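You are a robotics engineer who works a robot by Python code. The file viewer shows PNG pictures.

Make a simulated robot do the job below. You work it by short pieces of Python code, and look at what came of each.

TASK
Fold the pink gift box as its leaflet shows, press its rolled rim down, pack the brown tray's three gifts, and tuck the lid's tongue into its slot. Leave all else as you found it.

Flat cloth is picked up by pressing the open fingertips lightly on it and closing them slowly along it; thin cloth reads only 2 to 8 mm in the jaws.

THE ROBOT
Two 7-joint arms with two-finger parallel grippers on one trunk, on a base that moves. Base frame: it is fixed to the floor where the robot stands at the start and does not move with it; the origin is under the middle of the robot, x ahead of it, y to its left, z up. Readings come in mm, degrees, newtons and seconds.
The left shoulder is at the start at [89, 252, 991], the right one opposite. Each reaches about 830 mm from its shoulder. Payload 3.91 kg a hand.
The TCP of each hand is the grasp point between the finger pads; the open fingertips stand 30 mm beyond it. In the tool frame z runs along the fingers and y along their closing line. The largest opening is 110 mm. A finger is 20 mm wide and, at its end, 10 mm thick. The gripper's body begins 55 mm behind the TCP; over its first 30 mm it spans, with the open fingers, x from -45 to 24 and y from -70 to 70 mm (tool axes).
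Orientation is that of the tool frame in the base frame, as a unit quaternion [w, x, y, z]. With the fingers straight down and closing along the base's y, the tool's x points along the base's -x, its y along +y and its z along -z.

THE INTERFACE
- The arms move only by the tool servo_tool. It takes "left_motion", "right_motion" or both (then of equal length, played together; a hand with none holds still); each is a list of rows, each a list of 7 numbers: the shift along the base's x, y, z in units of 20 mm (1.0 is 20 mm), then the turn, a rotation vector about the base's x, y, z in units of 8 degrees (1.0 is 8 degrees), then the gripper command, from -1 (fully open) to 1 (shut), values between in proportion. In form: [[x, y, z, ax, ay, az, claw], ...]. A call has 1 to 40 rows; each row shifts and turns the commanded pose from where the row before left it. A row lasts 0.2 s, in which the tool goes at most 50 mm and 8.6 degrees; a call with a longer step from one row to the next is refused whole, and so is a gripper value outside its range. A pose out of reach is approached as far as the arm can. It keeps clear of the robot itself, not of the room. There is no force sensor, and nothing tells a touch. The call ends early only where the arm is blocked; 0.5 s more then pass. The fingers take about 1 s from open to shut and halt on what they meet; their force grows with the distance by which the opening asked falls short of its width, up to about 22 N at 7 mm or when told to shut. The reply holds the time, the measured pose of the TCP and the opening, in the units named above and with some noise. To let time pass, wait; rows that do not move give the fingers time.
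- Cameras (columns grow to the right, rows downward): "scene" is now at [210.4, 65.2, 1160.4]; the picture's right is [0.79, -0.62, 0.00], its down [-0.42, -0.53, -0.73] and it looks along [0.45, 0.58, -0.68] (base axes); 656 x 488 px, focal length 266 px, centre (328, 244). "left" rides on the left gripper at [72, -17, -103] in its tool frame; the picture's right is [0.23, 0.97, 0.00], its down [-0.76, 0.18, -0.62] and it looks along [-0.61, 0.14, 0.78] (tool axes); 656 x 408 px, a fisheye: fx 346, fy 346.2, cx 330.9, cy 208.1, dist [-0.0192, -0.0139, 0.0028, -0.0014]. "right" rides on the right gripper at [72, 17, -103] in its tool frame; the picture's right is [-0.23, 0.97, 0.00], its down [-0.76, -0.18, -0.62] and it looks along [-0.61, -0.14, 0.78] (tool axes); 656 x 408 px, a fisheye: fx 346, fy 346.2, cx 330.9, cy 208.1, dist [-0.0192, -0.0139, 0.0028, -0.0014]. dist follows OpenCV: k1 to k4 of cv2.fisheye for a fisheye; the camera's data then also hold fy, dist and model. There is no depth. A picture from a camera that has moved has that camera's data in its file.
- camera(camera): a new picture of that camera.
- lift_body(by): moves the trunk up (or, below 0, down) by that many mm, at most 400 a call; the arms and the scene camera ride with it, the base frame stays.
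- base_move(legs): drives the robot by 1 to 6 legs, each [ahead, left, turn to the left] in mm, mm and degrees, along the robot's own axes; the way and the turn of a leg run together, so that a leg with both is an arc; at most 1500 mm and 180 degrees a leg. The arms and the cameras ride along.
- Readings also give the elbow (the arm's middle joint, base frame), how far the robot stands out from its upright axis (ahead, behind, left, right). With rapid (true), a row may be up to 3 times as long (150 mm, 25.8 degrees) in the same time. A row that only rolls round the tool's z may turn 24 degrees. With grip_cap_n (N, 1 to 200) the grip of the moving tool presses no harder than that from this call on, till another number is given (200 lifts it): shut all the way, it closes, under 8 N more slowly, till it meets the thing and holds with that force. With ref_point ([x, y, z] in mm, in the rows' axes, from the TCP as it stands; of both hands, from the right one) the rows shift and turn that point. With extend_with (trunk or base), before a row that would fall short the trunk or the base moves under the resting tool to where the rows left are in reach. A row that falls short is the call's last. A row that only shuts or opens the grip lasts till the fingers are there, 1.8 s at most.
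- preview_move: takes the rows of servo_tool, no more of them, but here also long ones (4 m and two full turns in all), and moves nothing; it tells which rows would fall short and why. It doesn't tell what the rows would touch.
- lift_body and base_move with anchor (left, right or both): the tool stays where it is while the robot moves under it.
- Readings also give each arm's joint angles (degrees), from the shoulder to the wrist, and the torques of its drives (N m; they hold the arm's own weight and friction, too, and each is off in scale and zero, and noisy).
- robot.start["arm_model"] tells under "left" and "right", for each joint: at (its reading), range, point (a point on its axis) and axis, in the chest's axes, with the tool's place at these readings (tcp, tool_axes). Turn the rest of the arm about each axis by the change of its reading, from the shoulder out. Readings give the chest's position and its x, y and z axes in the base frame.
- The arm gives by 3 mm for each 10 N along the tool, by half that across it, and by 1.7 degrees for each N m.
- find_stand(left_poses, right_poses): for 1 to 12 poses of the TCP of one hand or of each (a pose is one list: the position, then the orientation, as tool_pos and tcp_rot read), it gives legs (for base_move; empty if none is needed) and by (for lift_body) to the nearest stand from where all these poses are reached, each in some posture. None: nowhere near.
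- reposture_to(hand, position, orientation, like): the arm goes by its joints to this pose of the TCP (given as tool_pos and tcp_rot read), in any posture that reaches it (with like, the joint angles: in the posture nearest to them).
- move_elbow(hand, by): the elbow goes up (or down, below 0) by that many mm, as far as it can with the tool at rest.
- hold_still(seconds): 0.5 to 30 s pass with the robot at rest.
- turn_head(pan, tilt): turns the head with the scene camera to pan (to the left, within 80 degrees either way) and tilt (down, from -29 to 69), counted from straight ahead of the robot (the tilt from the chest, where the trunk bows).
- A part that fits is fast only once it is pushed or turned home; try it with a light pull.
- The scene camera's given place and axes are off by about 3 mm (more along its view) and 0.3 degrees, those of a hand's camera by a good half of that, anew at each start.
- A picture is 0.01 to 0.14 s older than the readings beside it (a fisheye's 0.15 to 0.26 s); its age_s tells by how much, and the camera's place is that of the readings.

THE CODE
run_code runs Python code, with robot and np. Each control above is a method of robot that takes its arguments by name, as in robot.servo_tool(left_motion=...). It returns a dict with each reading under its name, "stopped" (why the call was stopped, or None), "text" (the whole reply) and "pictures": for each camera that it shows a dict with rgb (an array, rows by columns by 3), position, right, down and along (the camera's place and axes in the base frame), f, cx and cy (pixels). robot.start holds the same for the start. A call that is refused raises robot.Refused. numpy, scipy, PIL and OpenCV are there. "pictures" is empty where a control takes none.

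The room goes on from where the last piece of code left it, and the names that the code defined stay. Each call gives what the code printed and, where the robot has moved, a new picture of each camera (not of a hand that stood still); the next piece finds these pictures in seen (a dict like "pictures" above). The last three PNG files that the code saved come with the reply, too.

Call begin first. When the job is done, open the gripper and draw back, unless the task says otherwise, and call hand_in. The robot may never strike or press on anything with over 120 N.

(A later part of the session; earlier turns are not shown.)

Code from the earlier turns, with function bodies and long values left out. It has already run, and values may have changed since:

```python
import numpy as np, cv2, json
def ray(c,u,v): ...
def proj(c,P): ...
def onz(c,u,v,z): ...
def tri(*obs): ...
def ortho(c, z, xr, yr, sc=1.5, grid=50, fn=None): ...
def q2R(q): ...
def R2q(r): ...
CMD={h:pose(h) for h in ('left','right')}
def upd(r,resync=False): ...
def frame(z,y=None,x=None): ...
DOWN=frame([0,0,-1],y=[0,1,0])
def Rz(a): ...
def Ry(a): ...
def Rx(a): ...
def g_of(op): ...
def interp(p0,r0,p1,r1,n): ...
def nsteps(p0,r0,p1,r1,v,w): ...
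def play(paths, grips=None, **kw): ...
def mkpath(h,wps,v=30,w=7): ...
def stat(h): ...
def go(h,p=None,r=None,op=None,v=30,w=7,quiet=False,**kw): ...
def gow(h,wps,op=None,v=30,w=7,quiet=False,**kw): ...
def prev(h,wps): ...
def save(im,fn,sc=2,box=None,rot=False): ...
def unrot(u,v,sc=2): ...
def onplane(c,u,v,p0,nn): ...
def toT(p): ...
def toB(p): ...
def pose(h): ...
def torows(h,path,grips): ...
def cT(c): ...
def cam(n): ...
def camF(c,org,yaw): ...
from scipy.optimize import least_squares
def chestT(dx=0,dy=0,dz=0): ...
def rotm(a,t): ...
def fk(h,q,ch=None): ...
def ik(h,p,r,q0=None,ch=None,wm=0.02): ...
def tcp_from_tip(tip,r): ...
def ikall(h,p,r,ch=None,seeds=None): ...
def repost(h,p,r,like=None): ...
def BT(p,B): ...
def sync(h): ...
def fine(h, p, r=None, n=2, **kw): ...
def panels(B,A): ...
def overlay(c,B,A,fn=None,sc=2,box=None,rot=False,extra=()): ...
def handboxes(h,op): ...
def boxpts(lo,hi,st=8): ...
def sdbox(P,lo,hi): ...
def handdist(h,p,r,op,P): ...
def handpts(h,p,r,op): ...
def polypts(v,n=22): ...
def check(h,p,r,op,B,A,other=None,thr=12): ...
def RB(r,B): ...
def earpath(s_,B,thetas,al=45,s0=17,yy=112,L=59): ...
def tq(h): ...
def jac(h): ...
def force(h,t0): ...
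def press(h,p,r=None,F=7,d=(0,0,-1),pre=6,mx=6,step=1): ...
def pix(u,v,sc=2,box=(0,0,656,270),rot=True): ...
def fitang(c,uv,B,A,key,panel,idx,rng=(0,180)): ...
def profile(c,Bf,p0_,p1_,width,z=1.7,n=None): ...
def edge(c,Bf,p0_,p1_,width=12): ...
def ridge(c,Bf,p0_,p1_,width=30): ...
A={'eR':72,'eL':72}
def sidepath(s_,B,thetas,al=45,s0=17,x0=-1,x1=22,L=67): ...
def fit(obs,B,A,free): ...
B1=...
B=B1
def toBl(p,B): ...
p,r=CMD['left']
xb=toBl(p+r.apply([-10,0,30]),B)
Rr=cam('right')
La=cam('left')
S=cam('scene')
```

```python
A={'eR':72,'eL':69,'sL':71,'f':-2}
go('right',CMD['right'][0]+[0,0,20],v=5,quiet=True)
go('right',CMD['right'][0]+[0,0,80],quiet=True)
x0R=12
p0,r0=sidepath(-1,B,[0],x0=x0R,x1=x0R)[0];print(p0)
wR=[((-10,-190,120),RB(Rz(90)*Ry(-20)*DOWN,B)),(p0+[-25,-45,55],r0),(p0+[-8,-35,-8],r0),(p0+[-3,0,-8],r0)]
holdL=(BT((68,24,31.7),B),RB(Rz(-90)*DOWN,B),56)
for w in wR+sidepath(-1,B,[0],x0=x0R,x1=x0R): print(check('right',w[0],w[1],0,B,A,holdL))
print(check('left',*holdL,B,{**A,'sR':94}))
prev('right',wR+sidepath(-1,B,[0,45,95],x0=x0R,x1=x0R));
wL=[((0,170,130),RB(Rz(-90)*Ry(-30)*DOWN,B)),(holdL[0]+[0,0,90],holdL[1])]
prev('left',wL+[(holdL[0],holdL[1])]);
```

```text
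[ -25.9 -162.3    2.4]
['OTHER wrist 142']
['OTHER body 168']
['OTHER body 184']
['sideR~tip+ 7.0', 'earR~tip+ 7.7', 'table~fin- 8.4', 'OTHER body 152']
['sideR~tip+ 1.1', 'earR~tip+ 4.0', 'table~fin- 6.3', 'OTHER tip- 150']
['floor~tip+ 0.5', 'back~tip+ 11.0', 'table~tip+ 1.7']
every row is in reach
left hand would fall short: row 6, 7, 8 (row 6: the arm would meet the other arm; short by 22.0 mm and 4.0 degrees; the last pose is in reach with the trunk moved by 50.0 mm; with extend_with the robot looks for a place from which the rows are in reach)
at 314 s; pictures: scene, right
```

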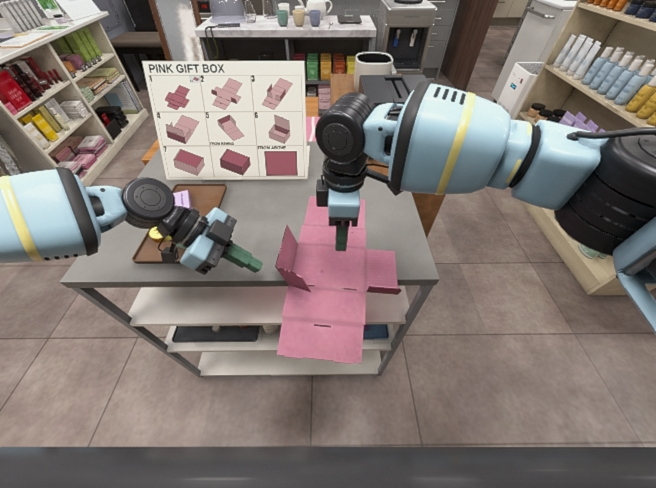

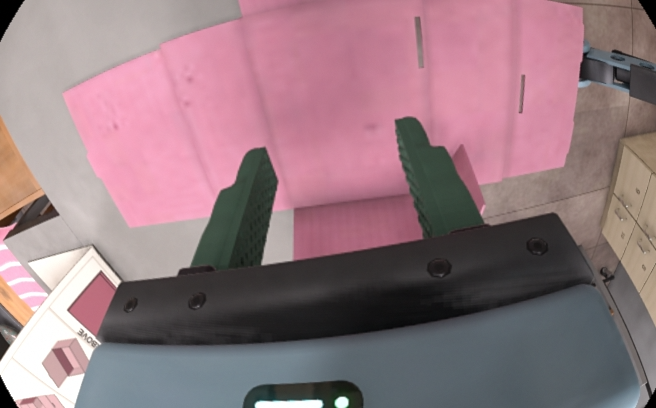

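```python
gow('right',wR[:2],op=0,v=25)
prev('left',wL+[(holdL[0],holdL[1])]);
gow('left',wL[:1]);gow('left',wL[1:],op=56)
robot.hold_still(seconds=0.5);La=cam('left')
ortho(camF(La,*B),1.7,(-100,130),(-160,110),4,grid=20,fn='a.png');
press('left',holdL[0],F=11,mx=7)
gow('right',wR[2:3],v=12)
robot.hold_still(seconds=0.5)
overlay(cam('right'),B,A,'b.png',2,(0,0,656,270),rot=True,extra=[(-2.5,-y,0) for y in(150,170,190,210,230)]);
```

```text
right p [ -50.7 -208.3   57.4] err [ 0.1 -0.9 -0. ] rerr [0.2 0.1 0.2] open 0.0 j [ 91.5  65.5 -81.4 111.2 110.7 -47.4 -55.3]
every row is in reach
left p [  1.  170.9 128.9] err [ 1.   0.9 -1.1] rerr [0.  0.2 0.1] open 0.1 j [ 134.4   46.5 -117.2  101.4  124.3  -53.6  -56.5]
left p [ 49.7  18.3 120.1] err [-0.5 -0.1 -1.6] rerr [ 0.4 -0.   0. ] open 56.1 j [ 137.3    4.1 -122.6   75.   118.6  -67.6  -36.4]
press left depth 5.0 force [  2.4  -2.2 -13.3]
left p [50.4 19.7 31.2] err [0.1 1.3 4.5] rerr [0.3 0.  0.1] open 56.2 j [ 127.6    2.2 -125.7   71.6  112.7  -61.   -35.5]
right p [ -34.3 -197.1   -4.6] err [-0.5  0.3  1. ] rerr [0.2 0.  0.2] open 0.0 j [ 86.3  59.  -82.6 102.6 109.5 -43.9 -60.7]
at 330 s; pictures: scene, right, left, a.png, b.png
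```

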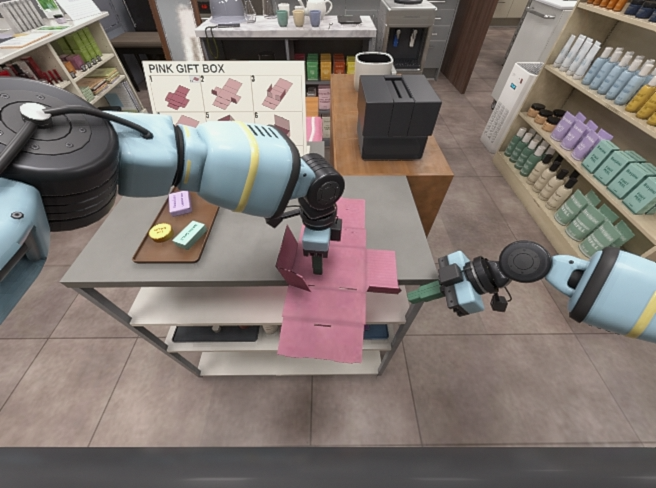

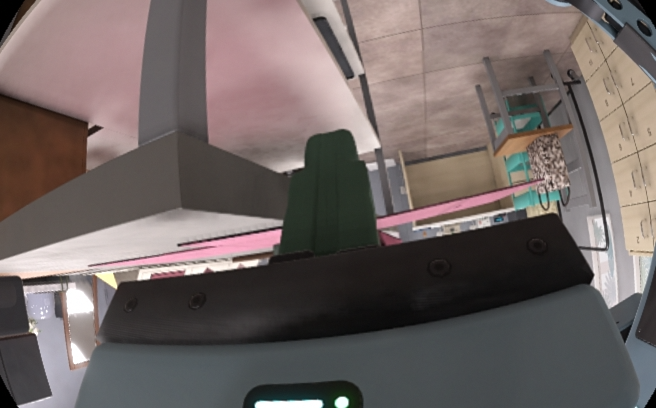

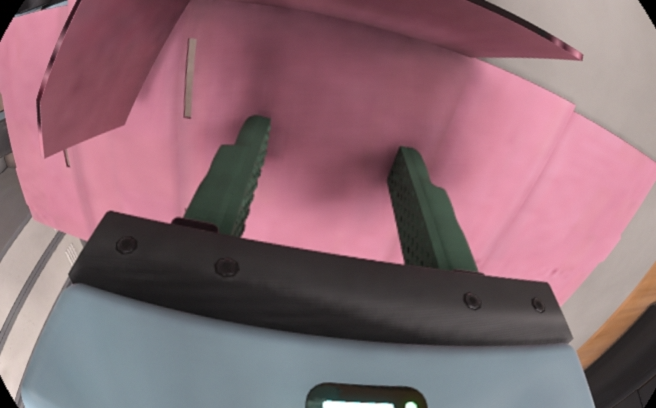

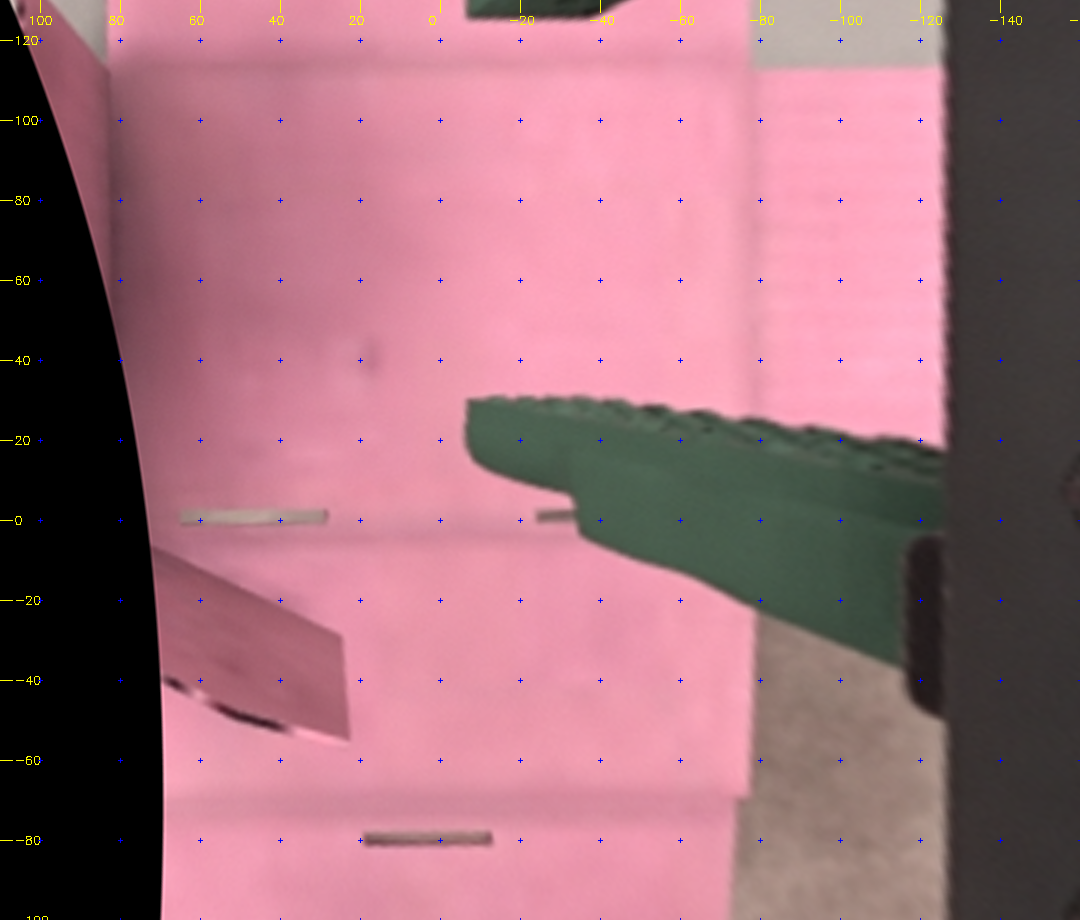

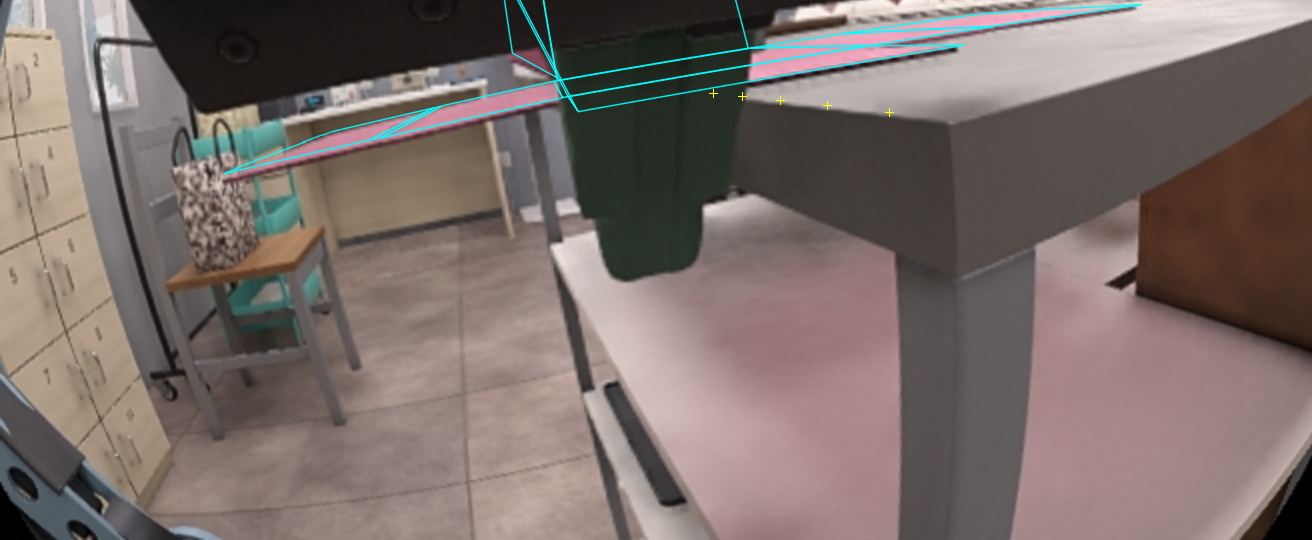

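```python
gow('right',[wR[3],(p0,r0,4)],v=8)
play({'right':sidepath(-1,B,np.linspace(4,94,24),x0=x0R,x1=x0R)});stat('right')
Ra=cam('right')
overlay(Ra,B,{**A,'sR':94},'a.png',2,(0,0,656,270),rot=True);
overlay(cam('scene'),B,{**A,'sR':94},'c.png',5,(240,190,440,380));
```

```text
right p [ -24.3 -162.3    4. ] err [1.6 0.1 1.6] rerr [0.2 0.  0.2] open 0.0 j [ 88.3  54.3 -83.9 102.1 105.8 -43.  -54.6]
right p [ -19.  -104.6   65.4] err [ 0.5 -0.4  1.1] rerr [-0.   0.1  0.1] open 0.0 j [ 96.6  49.  -84.3 107.1  99.7 -45.4 -37.9]
at 337 s; pictures: scene, right, a.png, c.png
```

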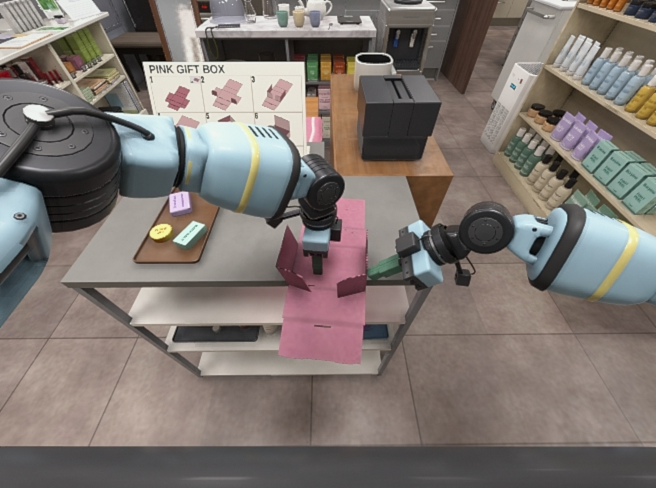

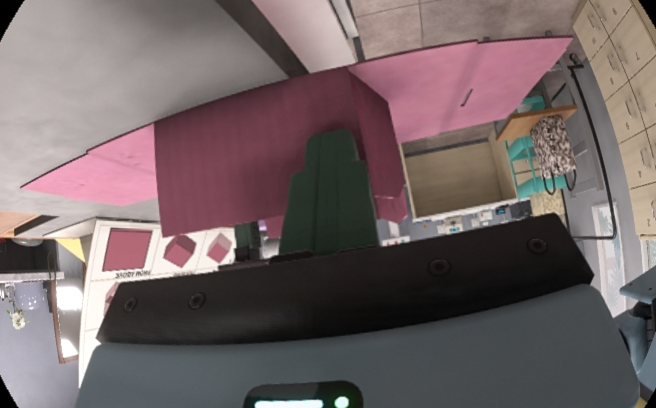

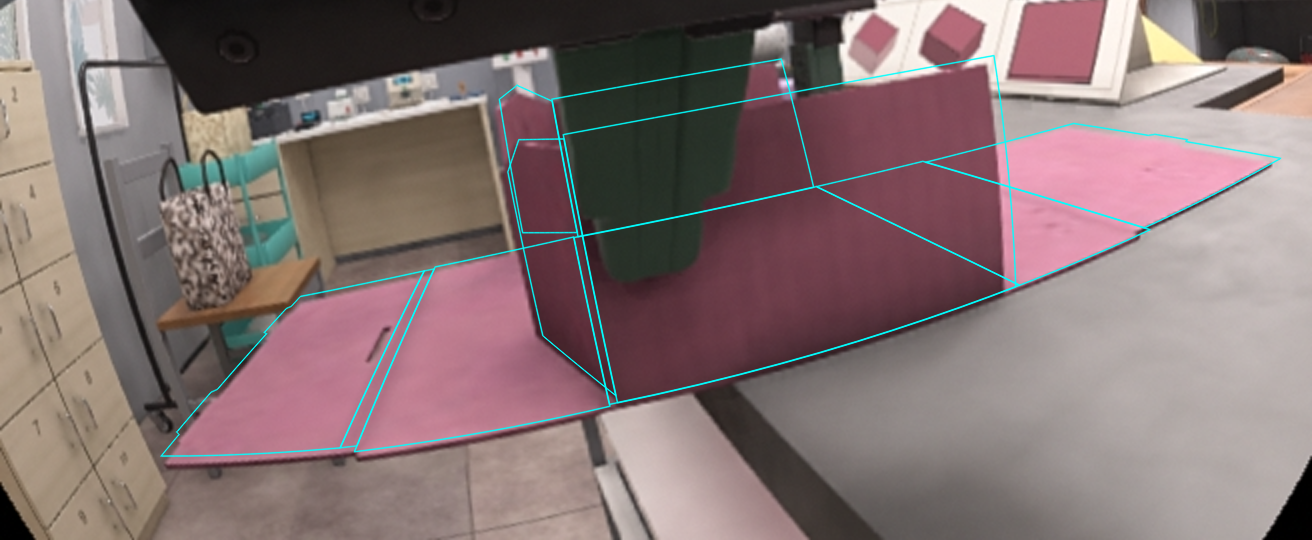

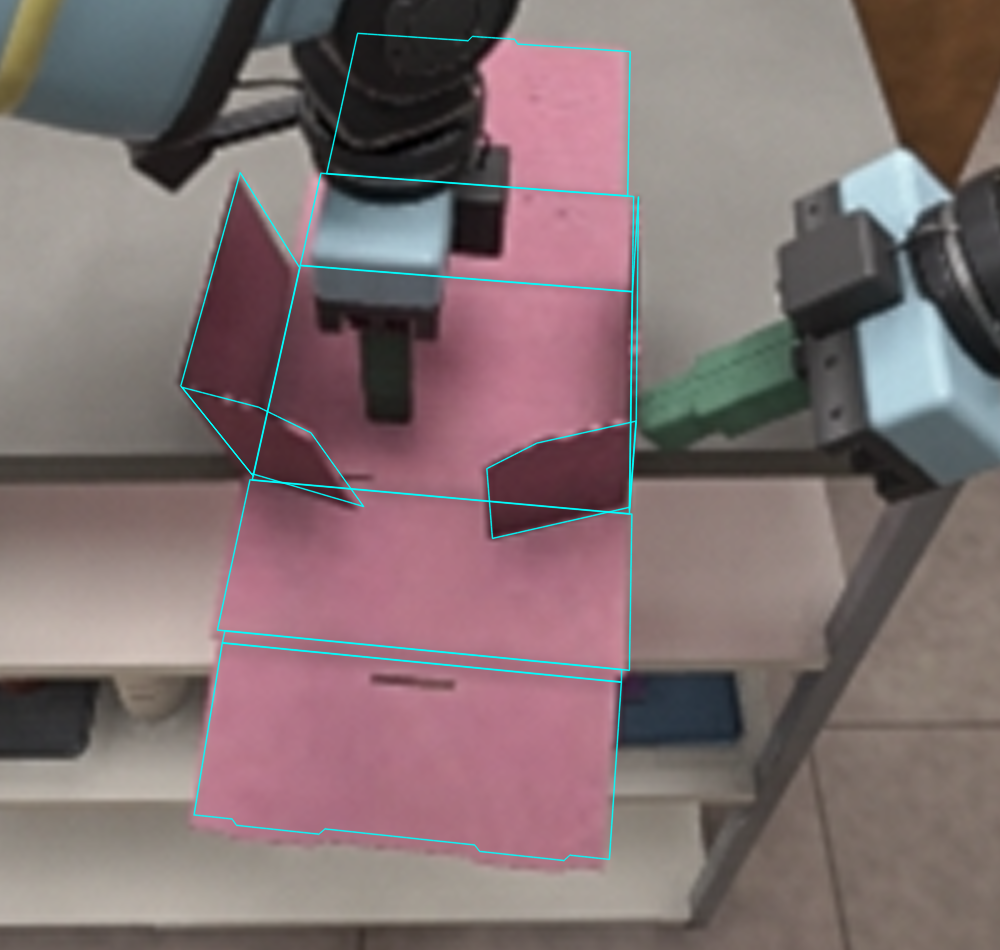

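```python
play({'right':sidepath(-1,B,[96,97.5],x0=x0R,x1=x0R)});stat('right')
robot.hold_still(seconds=30);Ra=cam('right')
overlay(Ra,B,{**A,'sR':95,'f':-12},'a.png',2,(0,0,656,270),rot=True);
play({'right':sidepath(-1,B,np.arange(90,59,-5),x0=x0R,x1=x0R)})
go('right',CMD['right'][0]+[0,-25,10],v=10);robot.hold_still(seconds=1)
A={'eR':70,'eL':69,'sL':71,'sR':72,'f':-3}
overlay(cam('right'),B,A,'b.png',2,(0,0,656,270),rot=True);
overlay(cam('scene'),B,A,'c.png',5,(240,190,440,380));
```

```text
right p [ -19.1 -102.1   66.7] err [ 0.1 -0.9  2.7] rerr [-0.1  0.1  0.2] open 0.0 j [ 96.6  48.7 -84.3 107.   99.5 -45.3 -37.7]
right p [ -21.2 -155.8   68.7] err [1.4 1.7 1. ] rerr [0.1 0.1 0.2] open 0.0 j [ 95.2  56.2 -82.3 107.4 106.3 -47.6 -47.1]
at 371 s; pictures: scene, right, a.png, b.png, c.png
```

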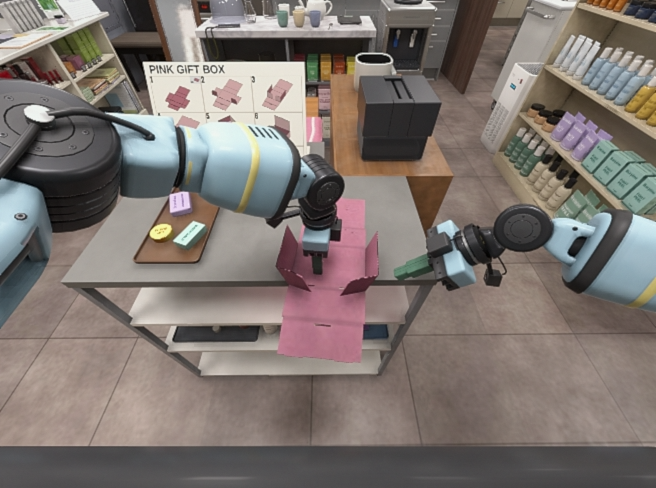

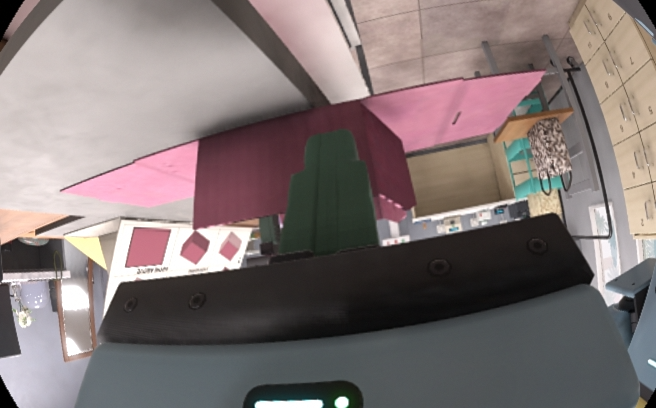

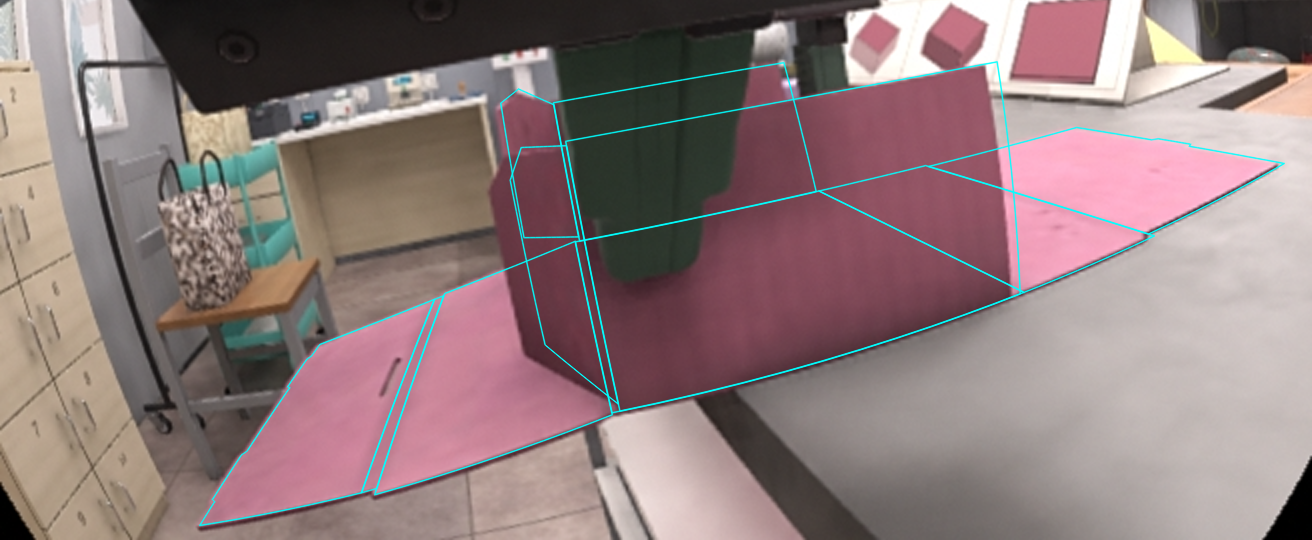

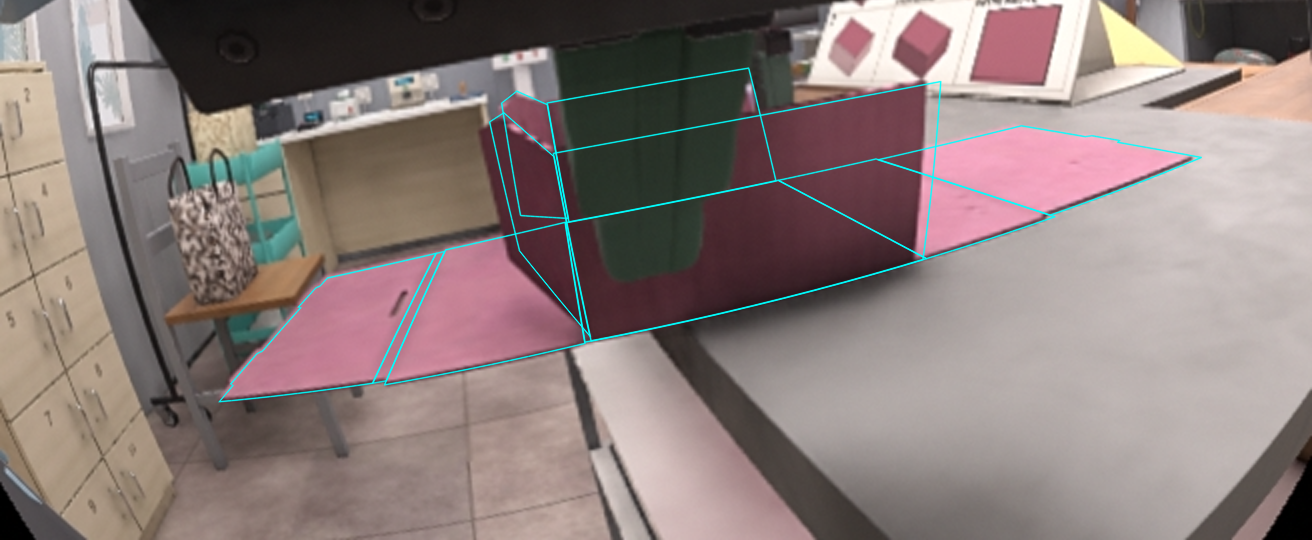

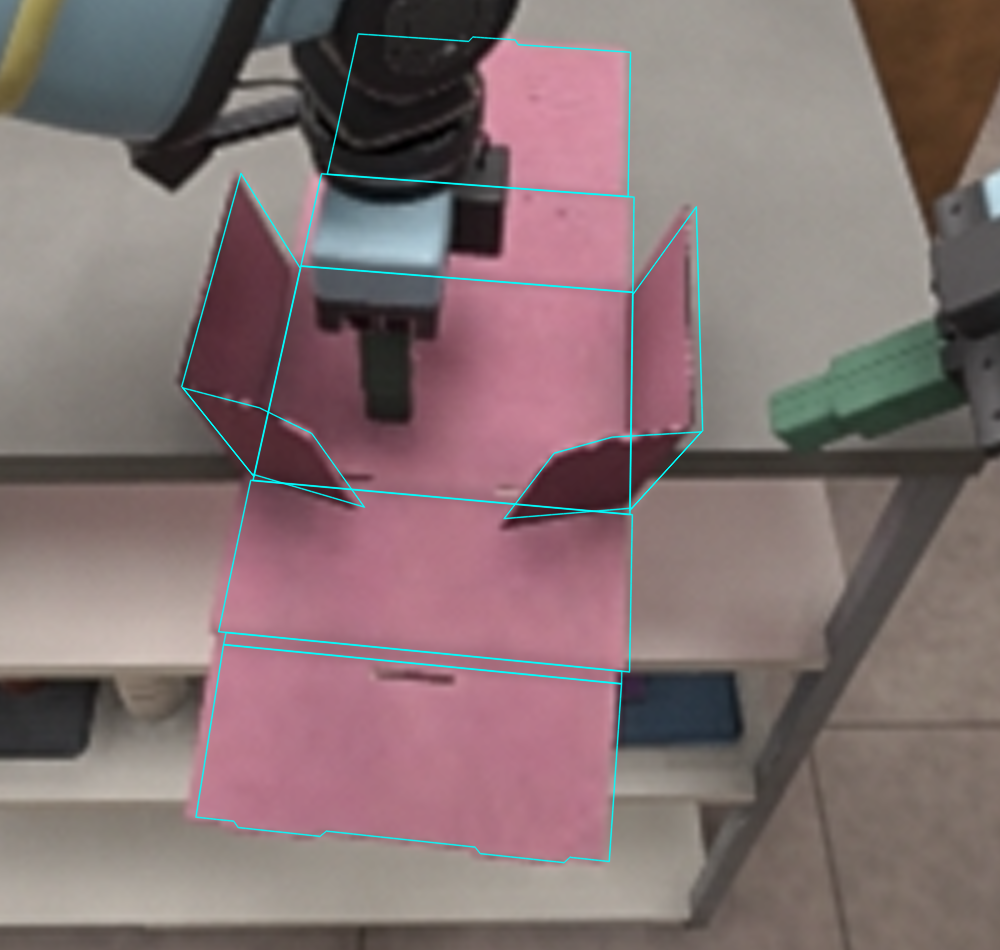

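```python
A={'eR':67,'eL':69,'sL':71,'sR':74,'f':-3}
def frontpath(B,psis,yy=-5,L=136,s0=24,al=45):
    r=Ry(-al)*DOWN; z=r.apply([0,0,1]); x=r.apply([1,0,0]); out=[]
    for th in psis:
        d=np.array([-np.cos(np.radians(th)),0,np.sin(np.radians(th))])
        U=np.array([-3.5,yy,0.3])+(L*d+s0*z if th<=90-al else (L-s0)*d)
        out.append((BT(U+10*x-30*z,B),RB(r,B)))
    return out
p0,r0=frontpath(B,[-5])[0];print(p0)
wR=[((-100,-200,70),RB(Rz(50)*Ry(-45)*DOWN,B)),(p0+[-5,-170,35],r0),(p0+[-5,-150,-8],r0),(p0+[-5,0,-8],r0)]
for w in wR+frontpath(B,[-5]): print(check('right',w[0],w[1],0,B,A,holdL))
print(check('right',*frontpath(B,[78])[0],0,B,{**A,'f':65,'r1':17,'r2':15,'eL':78,'eR':78},holdL))
print(check('left',*holdL,B,{**A,'f':65,'r1':17,'r2':15,'eL':78,'eR':78},thr=30))
prev('right',wR+frontpath(B,[-5,20,45,78]));
```

```text
[-169.9   13.3  -14.4]
['OTHER body 169']
['OTHER body 165']
['OTHER body 162']
['inner~fin- 10.8', 'OTHER tip- 162']
['inner~fin- 1.6', 'OTHER tip- 155']
['inner~tip- -0.1', 'OTHER body 25']
['floor~tip+ 0.5', 'earL~body 16.7', 'earR~body 27.3', 'inner~body 24.5', 'back~tip+ 11.0', 'table~tip+ 1.7']
right hand would fall short: row 7, 8, 9, 10, 11, 12 (row 7: joint 4 at its end (1 is at the shoulder); short by 10.0 mm and 5.0 degrees; another posture of the arm reaches the last pose; with extend_with the robot looks for a place from which the rows are in reach)
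at 371 s; pictures: scene
```

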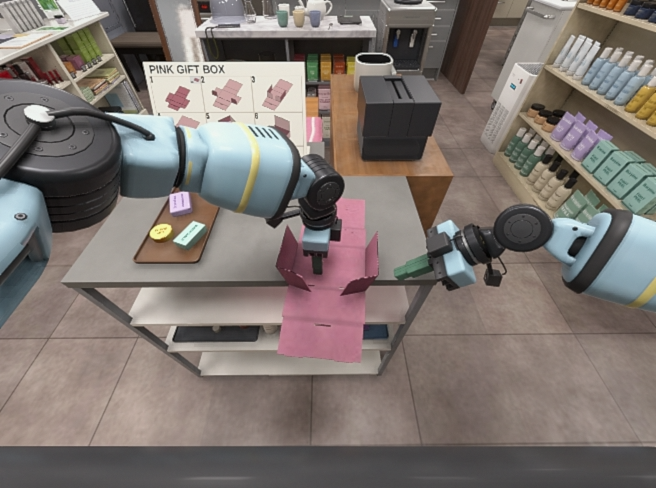

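```python
wR=[((-90,-150,90),RB(Rz(60)*Ry(-45)*DOWN,B)),((-140,-40,90),RB(Rz(15)*Ry(-45)*DOWN,B)),(p0+[-28,3,70],r0),(p0+[-28,3,-3],r0),(p0+[-3,0,-3],r0)]
for p_,r_ in mkpath('right',wR): 
    c_=check('right',p_,r_,0,B,A,holdL)
    if len(c_)>1: print(p_,c_)
prev('right',wR+frontpath(B,[-5,20,45,78]));
```

```text
[-197.9   16.3    7. ] ['inner~tip+ 9.4', 'OTHER body 175']
[-172.9   13.3  -17.4] ['inner~fin- 5.9', 'OTHER tip- 159']
right hand would fall short: row 7, 8, 9, 10, 11 (row 7: joint 4 at its end (1 is at the shoulder); short by 14.0 mm and 5.0 degrees; another posture of the arm reaches the last pose; with extend_with the robot looks for a place from which the rows are in reach)
at 371 s; pictures: scene
```

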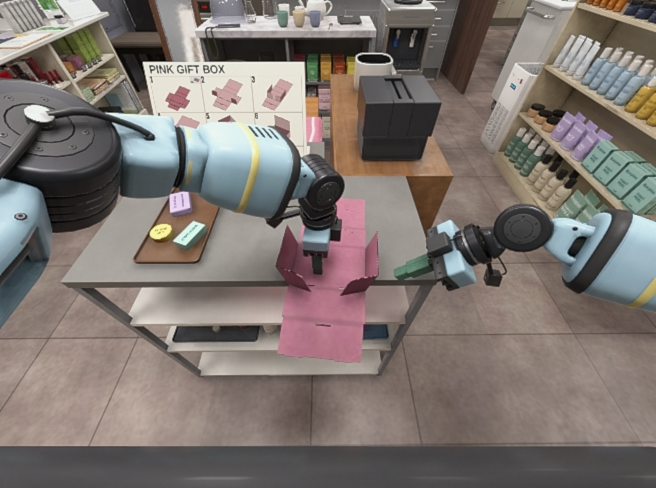

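```python
def frontside(B,ths,rad=88,s0=20,al=45):
    r=Rz(90)*Ry(-al)*DOWN; z=r.apply([0,0,1]); x=r.apply([1,0,0]); out=[]
    for th in ths:
        d=np.array([-np.cos(np.radians(th)),0,np.sin(np.radians(th))])
        U=np.array([-3.5-10,-78,0.3])+rad*d+s0*z
        out.append((BT(U+10*x-30*z,B),RB(r,B)))
    return out
p0,r0=frontside(B,[-4])[0];print(p0)
wR=[((-110,-150,70),r0),(p0+[0,-40,-6],r0),(p0+[0,0,-6],r0)]
for p_,r_ in mkpath('right',wR): 
    c_=check('right',p_,r_,0,B,A,holdL)
    if len(c_)>1: print(p_,c_)
for th in(0,30,60,82): print(th,check('right',*frontside(B,[th])[0],0,B,{**A,'f':th,'eL':max(69,th+3),'eR':max(67,th+3)},holdL))
print(check('left',*holdL,B,{**A,'f':82,'r1':4,'r2':3,'eL':85,'eR':85},thr=30))
prev('right',wR+frontside(B,[-4,20,45,82]));
```

```text
[-130.7  -78.6   -5.8]
[-130.7  -78.6  -11.8] ['rim~fin- 10.1', 'inner~fin- 5.6', 'OTHER body 88']
0 ['rim~fin- 10.6', 'inner~tip- 1.1', 'OTHER body 85']
30 ['inner~tip- 1.1', 'OTHER body 80']
60 ['front~tip- 10.2', 'rim~tip- 7.7', 'inner~tip- 1.1', 'OTHER body 67']
82 ['earR~tip- 11.2', 'front~tip- 2.9', 'rim~tip- 2.2', 'inner~tip- 0.4', 'OTHER body 47']
['floor~tip+ 0.5', 'earL~body 13.2', 'earR~body 24.1', 'front~body 21.6', 'rim~body 17.7', 'inner~body 11.5', 'back~tip+ 11.0', 'table~tip+ 1.7']
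every row is in reach
at 371 s; pictures: scene
```

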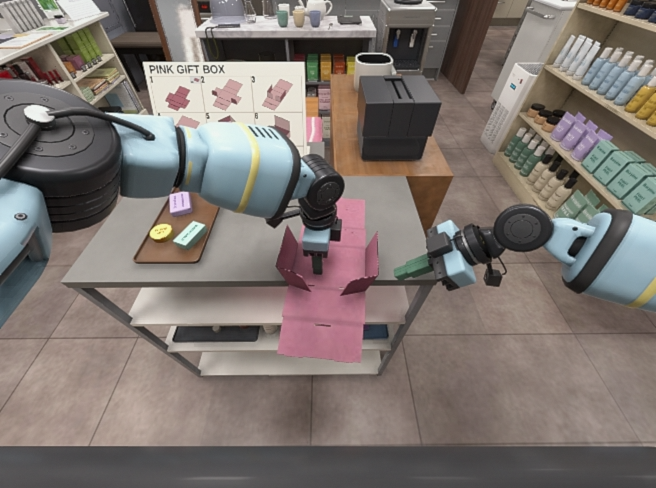

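```python
gow('right',wR,v=20);go('right',p0,r0,v=4)
play({'right':frontside(B,np.linspace(-1,55,20))});stat('right')
Ra=cam('right')
overlay(Ra,B,{**A,'f':54,'r1':3,'r2':3},'a.png',2,(0,0,656,270),rot=True);
overlay(cam('scene'),B,{**A,'f':54,'r1':3,'r2':3},'c.png',5,(240,190,440,380));
```

```text
right p [-130.   -78.9   -9.2] err [ 0.7 -0.3  2.6] rerr [ 0.2  0.2 -0.2] open 0.0 j [ 84.3  51.7 -90.9 122.1  70.4 -34.8 -17.5]
right p [-129.1  -79.9   -3.5] err [ 1.5 -1.3  2.3] rerr [ 0.1  0.1 -0.2] open 0.0 j [ 84.8  52.1 -90.4 123.   70.4 -35.4 -16.9]
right p [-91.7 -83.2  74.2] err [ 1.9 -0.5  1.8] rerr [ 0.2  0.2 -0.2] open 0.0 j [ 94.6  52.7 -85.7 123.3  84.5 -42.4 -19.6]
at 379 s; pictures: scene, right, a.png, c.png
```

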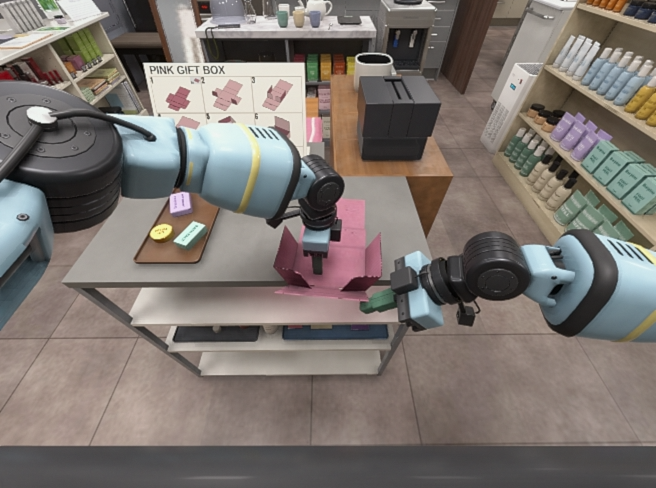

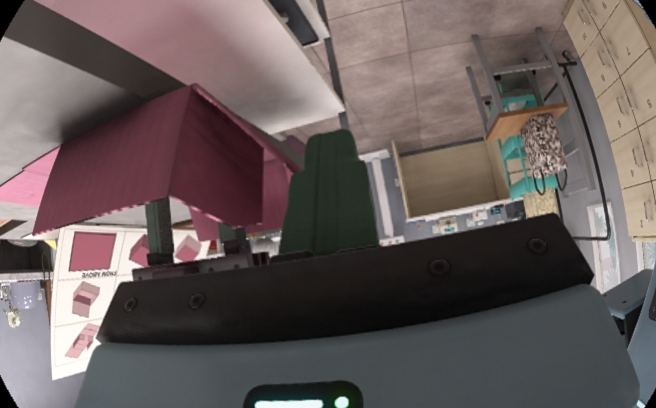

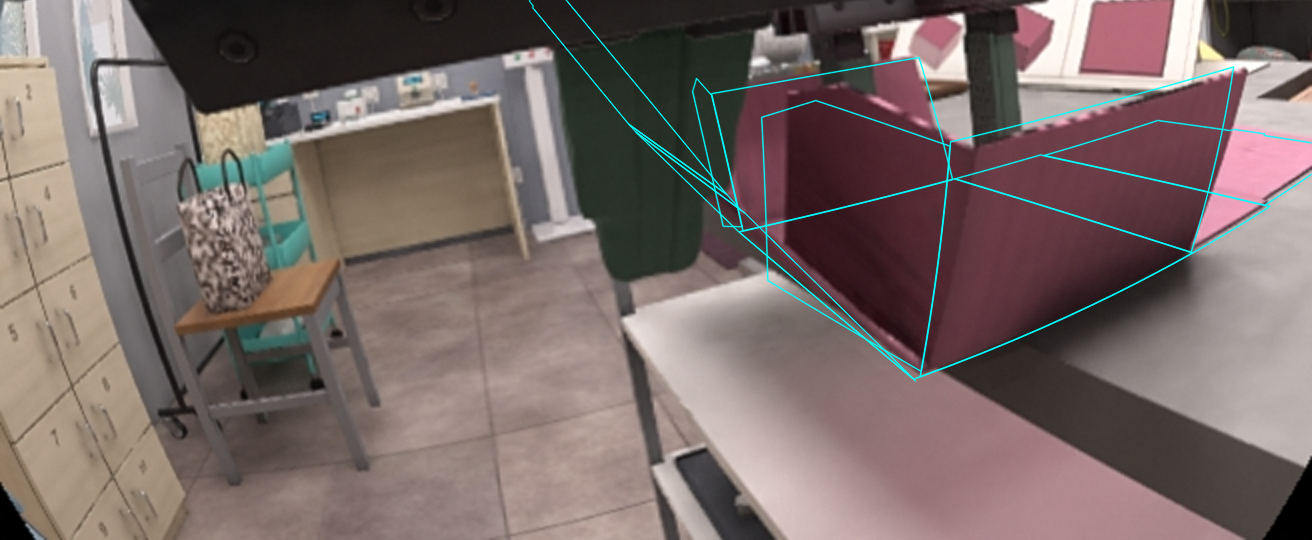

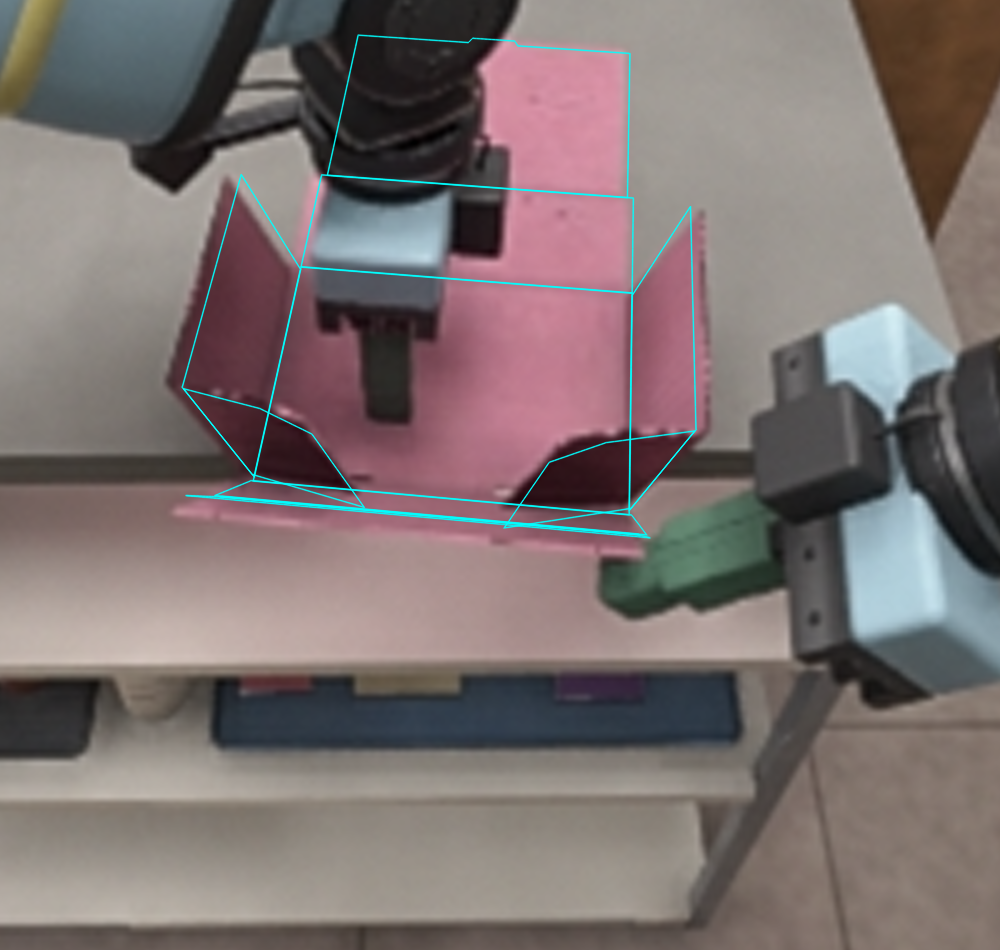

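```python
play({'right':frontside(B,np.linspace(57,78,10))});stat('right')
Ra=cam('right');La=cam('left');S=cam('scene')
At={**A,'f':73,'r1':3,'r2':3,'sL':66,'sR':68,'eL':80,'eR':80}
overlay(Ra,B,At,'a.png',2,(0,0,656,270),rot=True);
overlay(La,B,At,'b.png',2,(0,0,656,270),rot=True);
overlay(S,B,At,'c.png',5,(240,190,440,380));
```

```text
right p [-60.  -85.8  88.1] err [1.6 0.4 1.7] rerr [ 0.1  0.1 -0.2] open 0.0 j [ 96.3  50.7 -83.3 117.6  91.1 -45.1 -25. ]
at 382 s; pictures: scene, right, a.png, b.png, c.png
```

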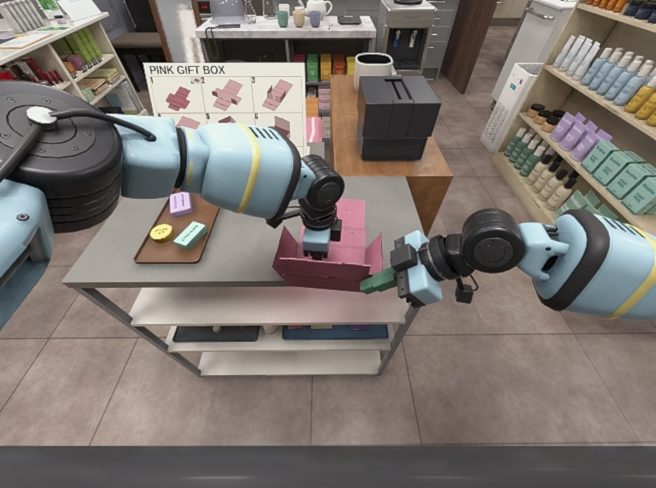

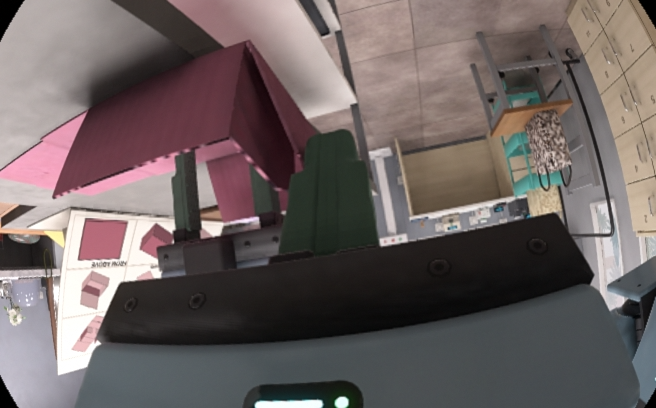

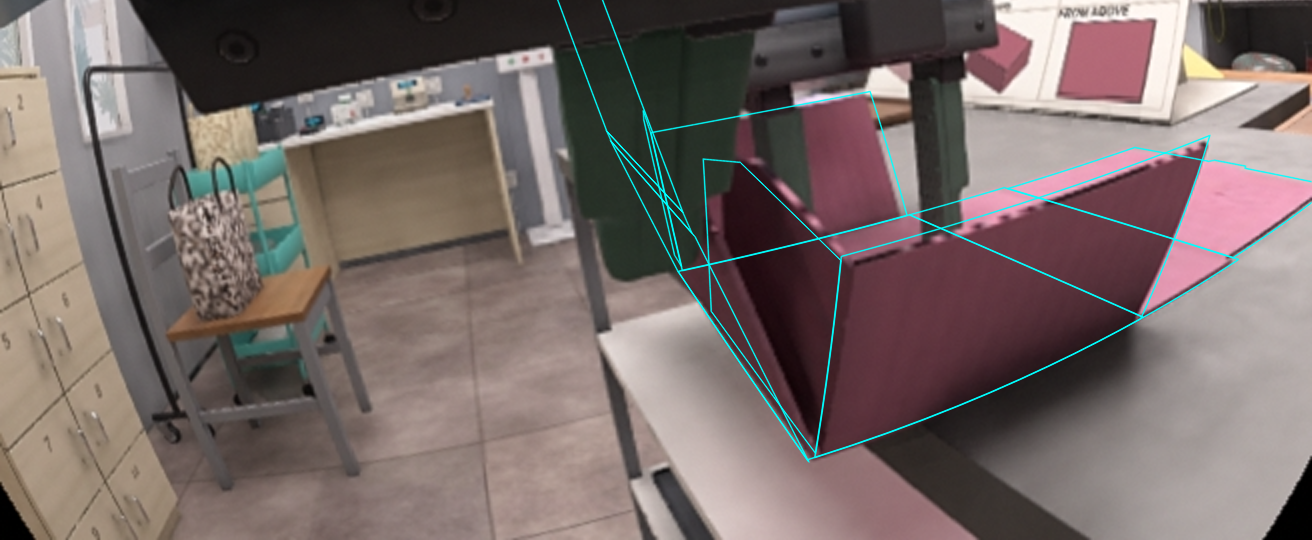

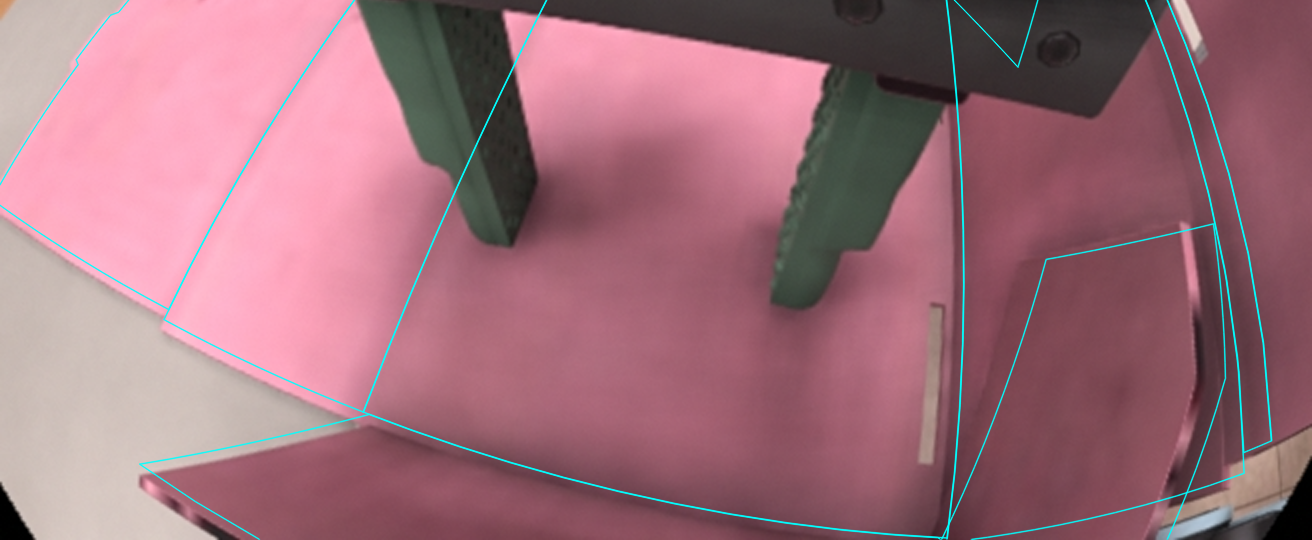

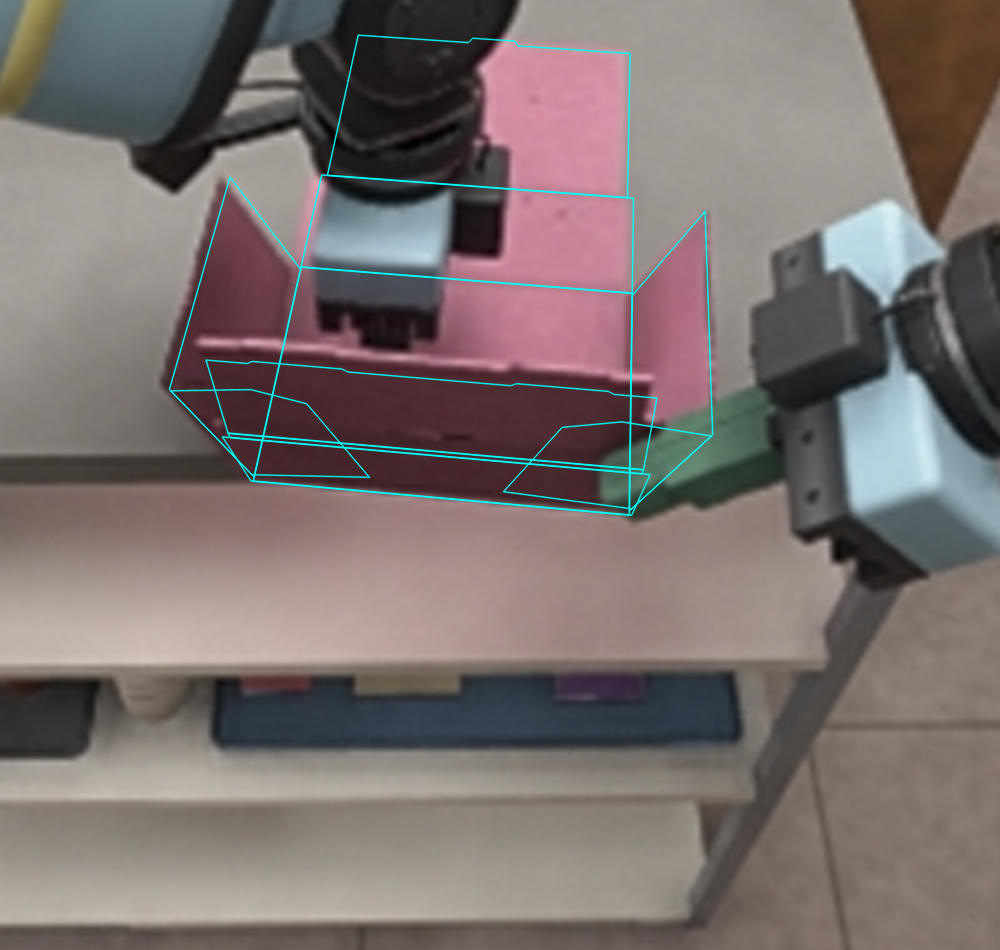

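```python
robot.hold_still(seconds=3)
play({'right':frontside(B,np.linspace(74,36,10))})
go('right',CMD['right'][0]+[-5,-70,10],v=12);robot.hold_still(seconds=0.5)
Ra=cam('right');S=cam('scene')
At={**A,'f':45,'r1':2,'r2':2,'sL':69,'sR':72,'eL':73,'eR':73}
overlay(Ra,B,At,'a.png',2,(0,0,656,270),rot=True);
overlay(S,B,At,'c.png',5,(240,190,440,380));
```

```text
right p [-118.4 -149.7   63.2] err [0.8 0.7 1.2] rerr [ 0.2  0.1 -0.2] open 0.0 j [ 91.6  65.6 -85.5 127.8  92.1 -40.4 -32.4]
at 389 s; pictures: scene, right, a.png, c.png
```

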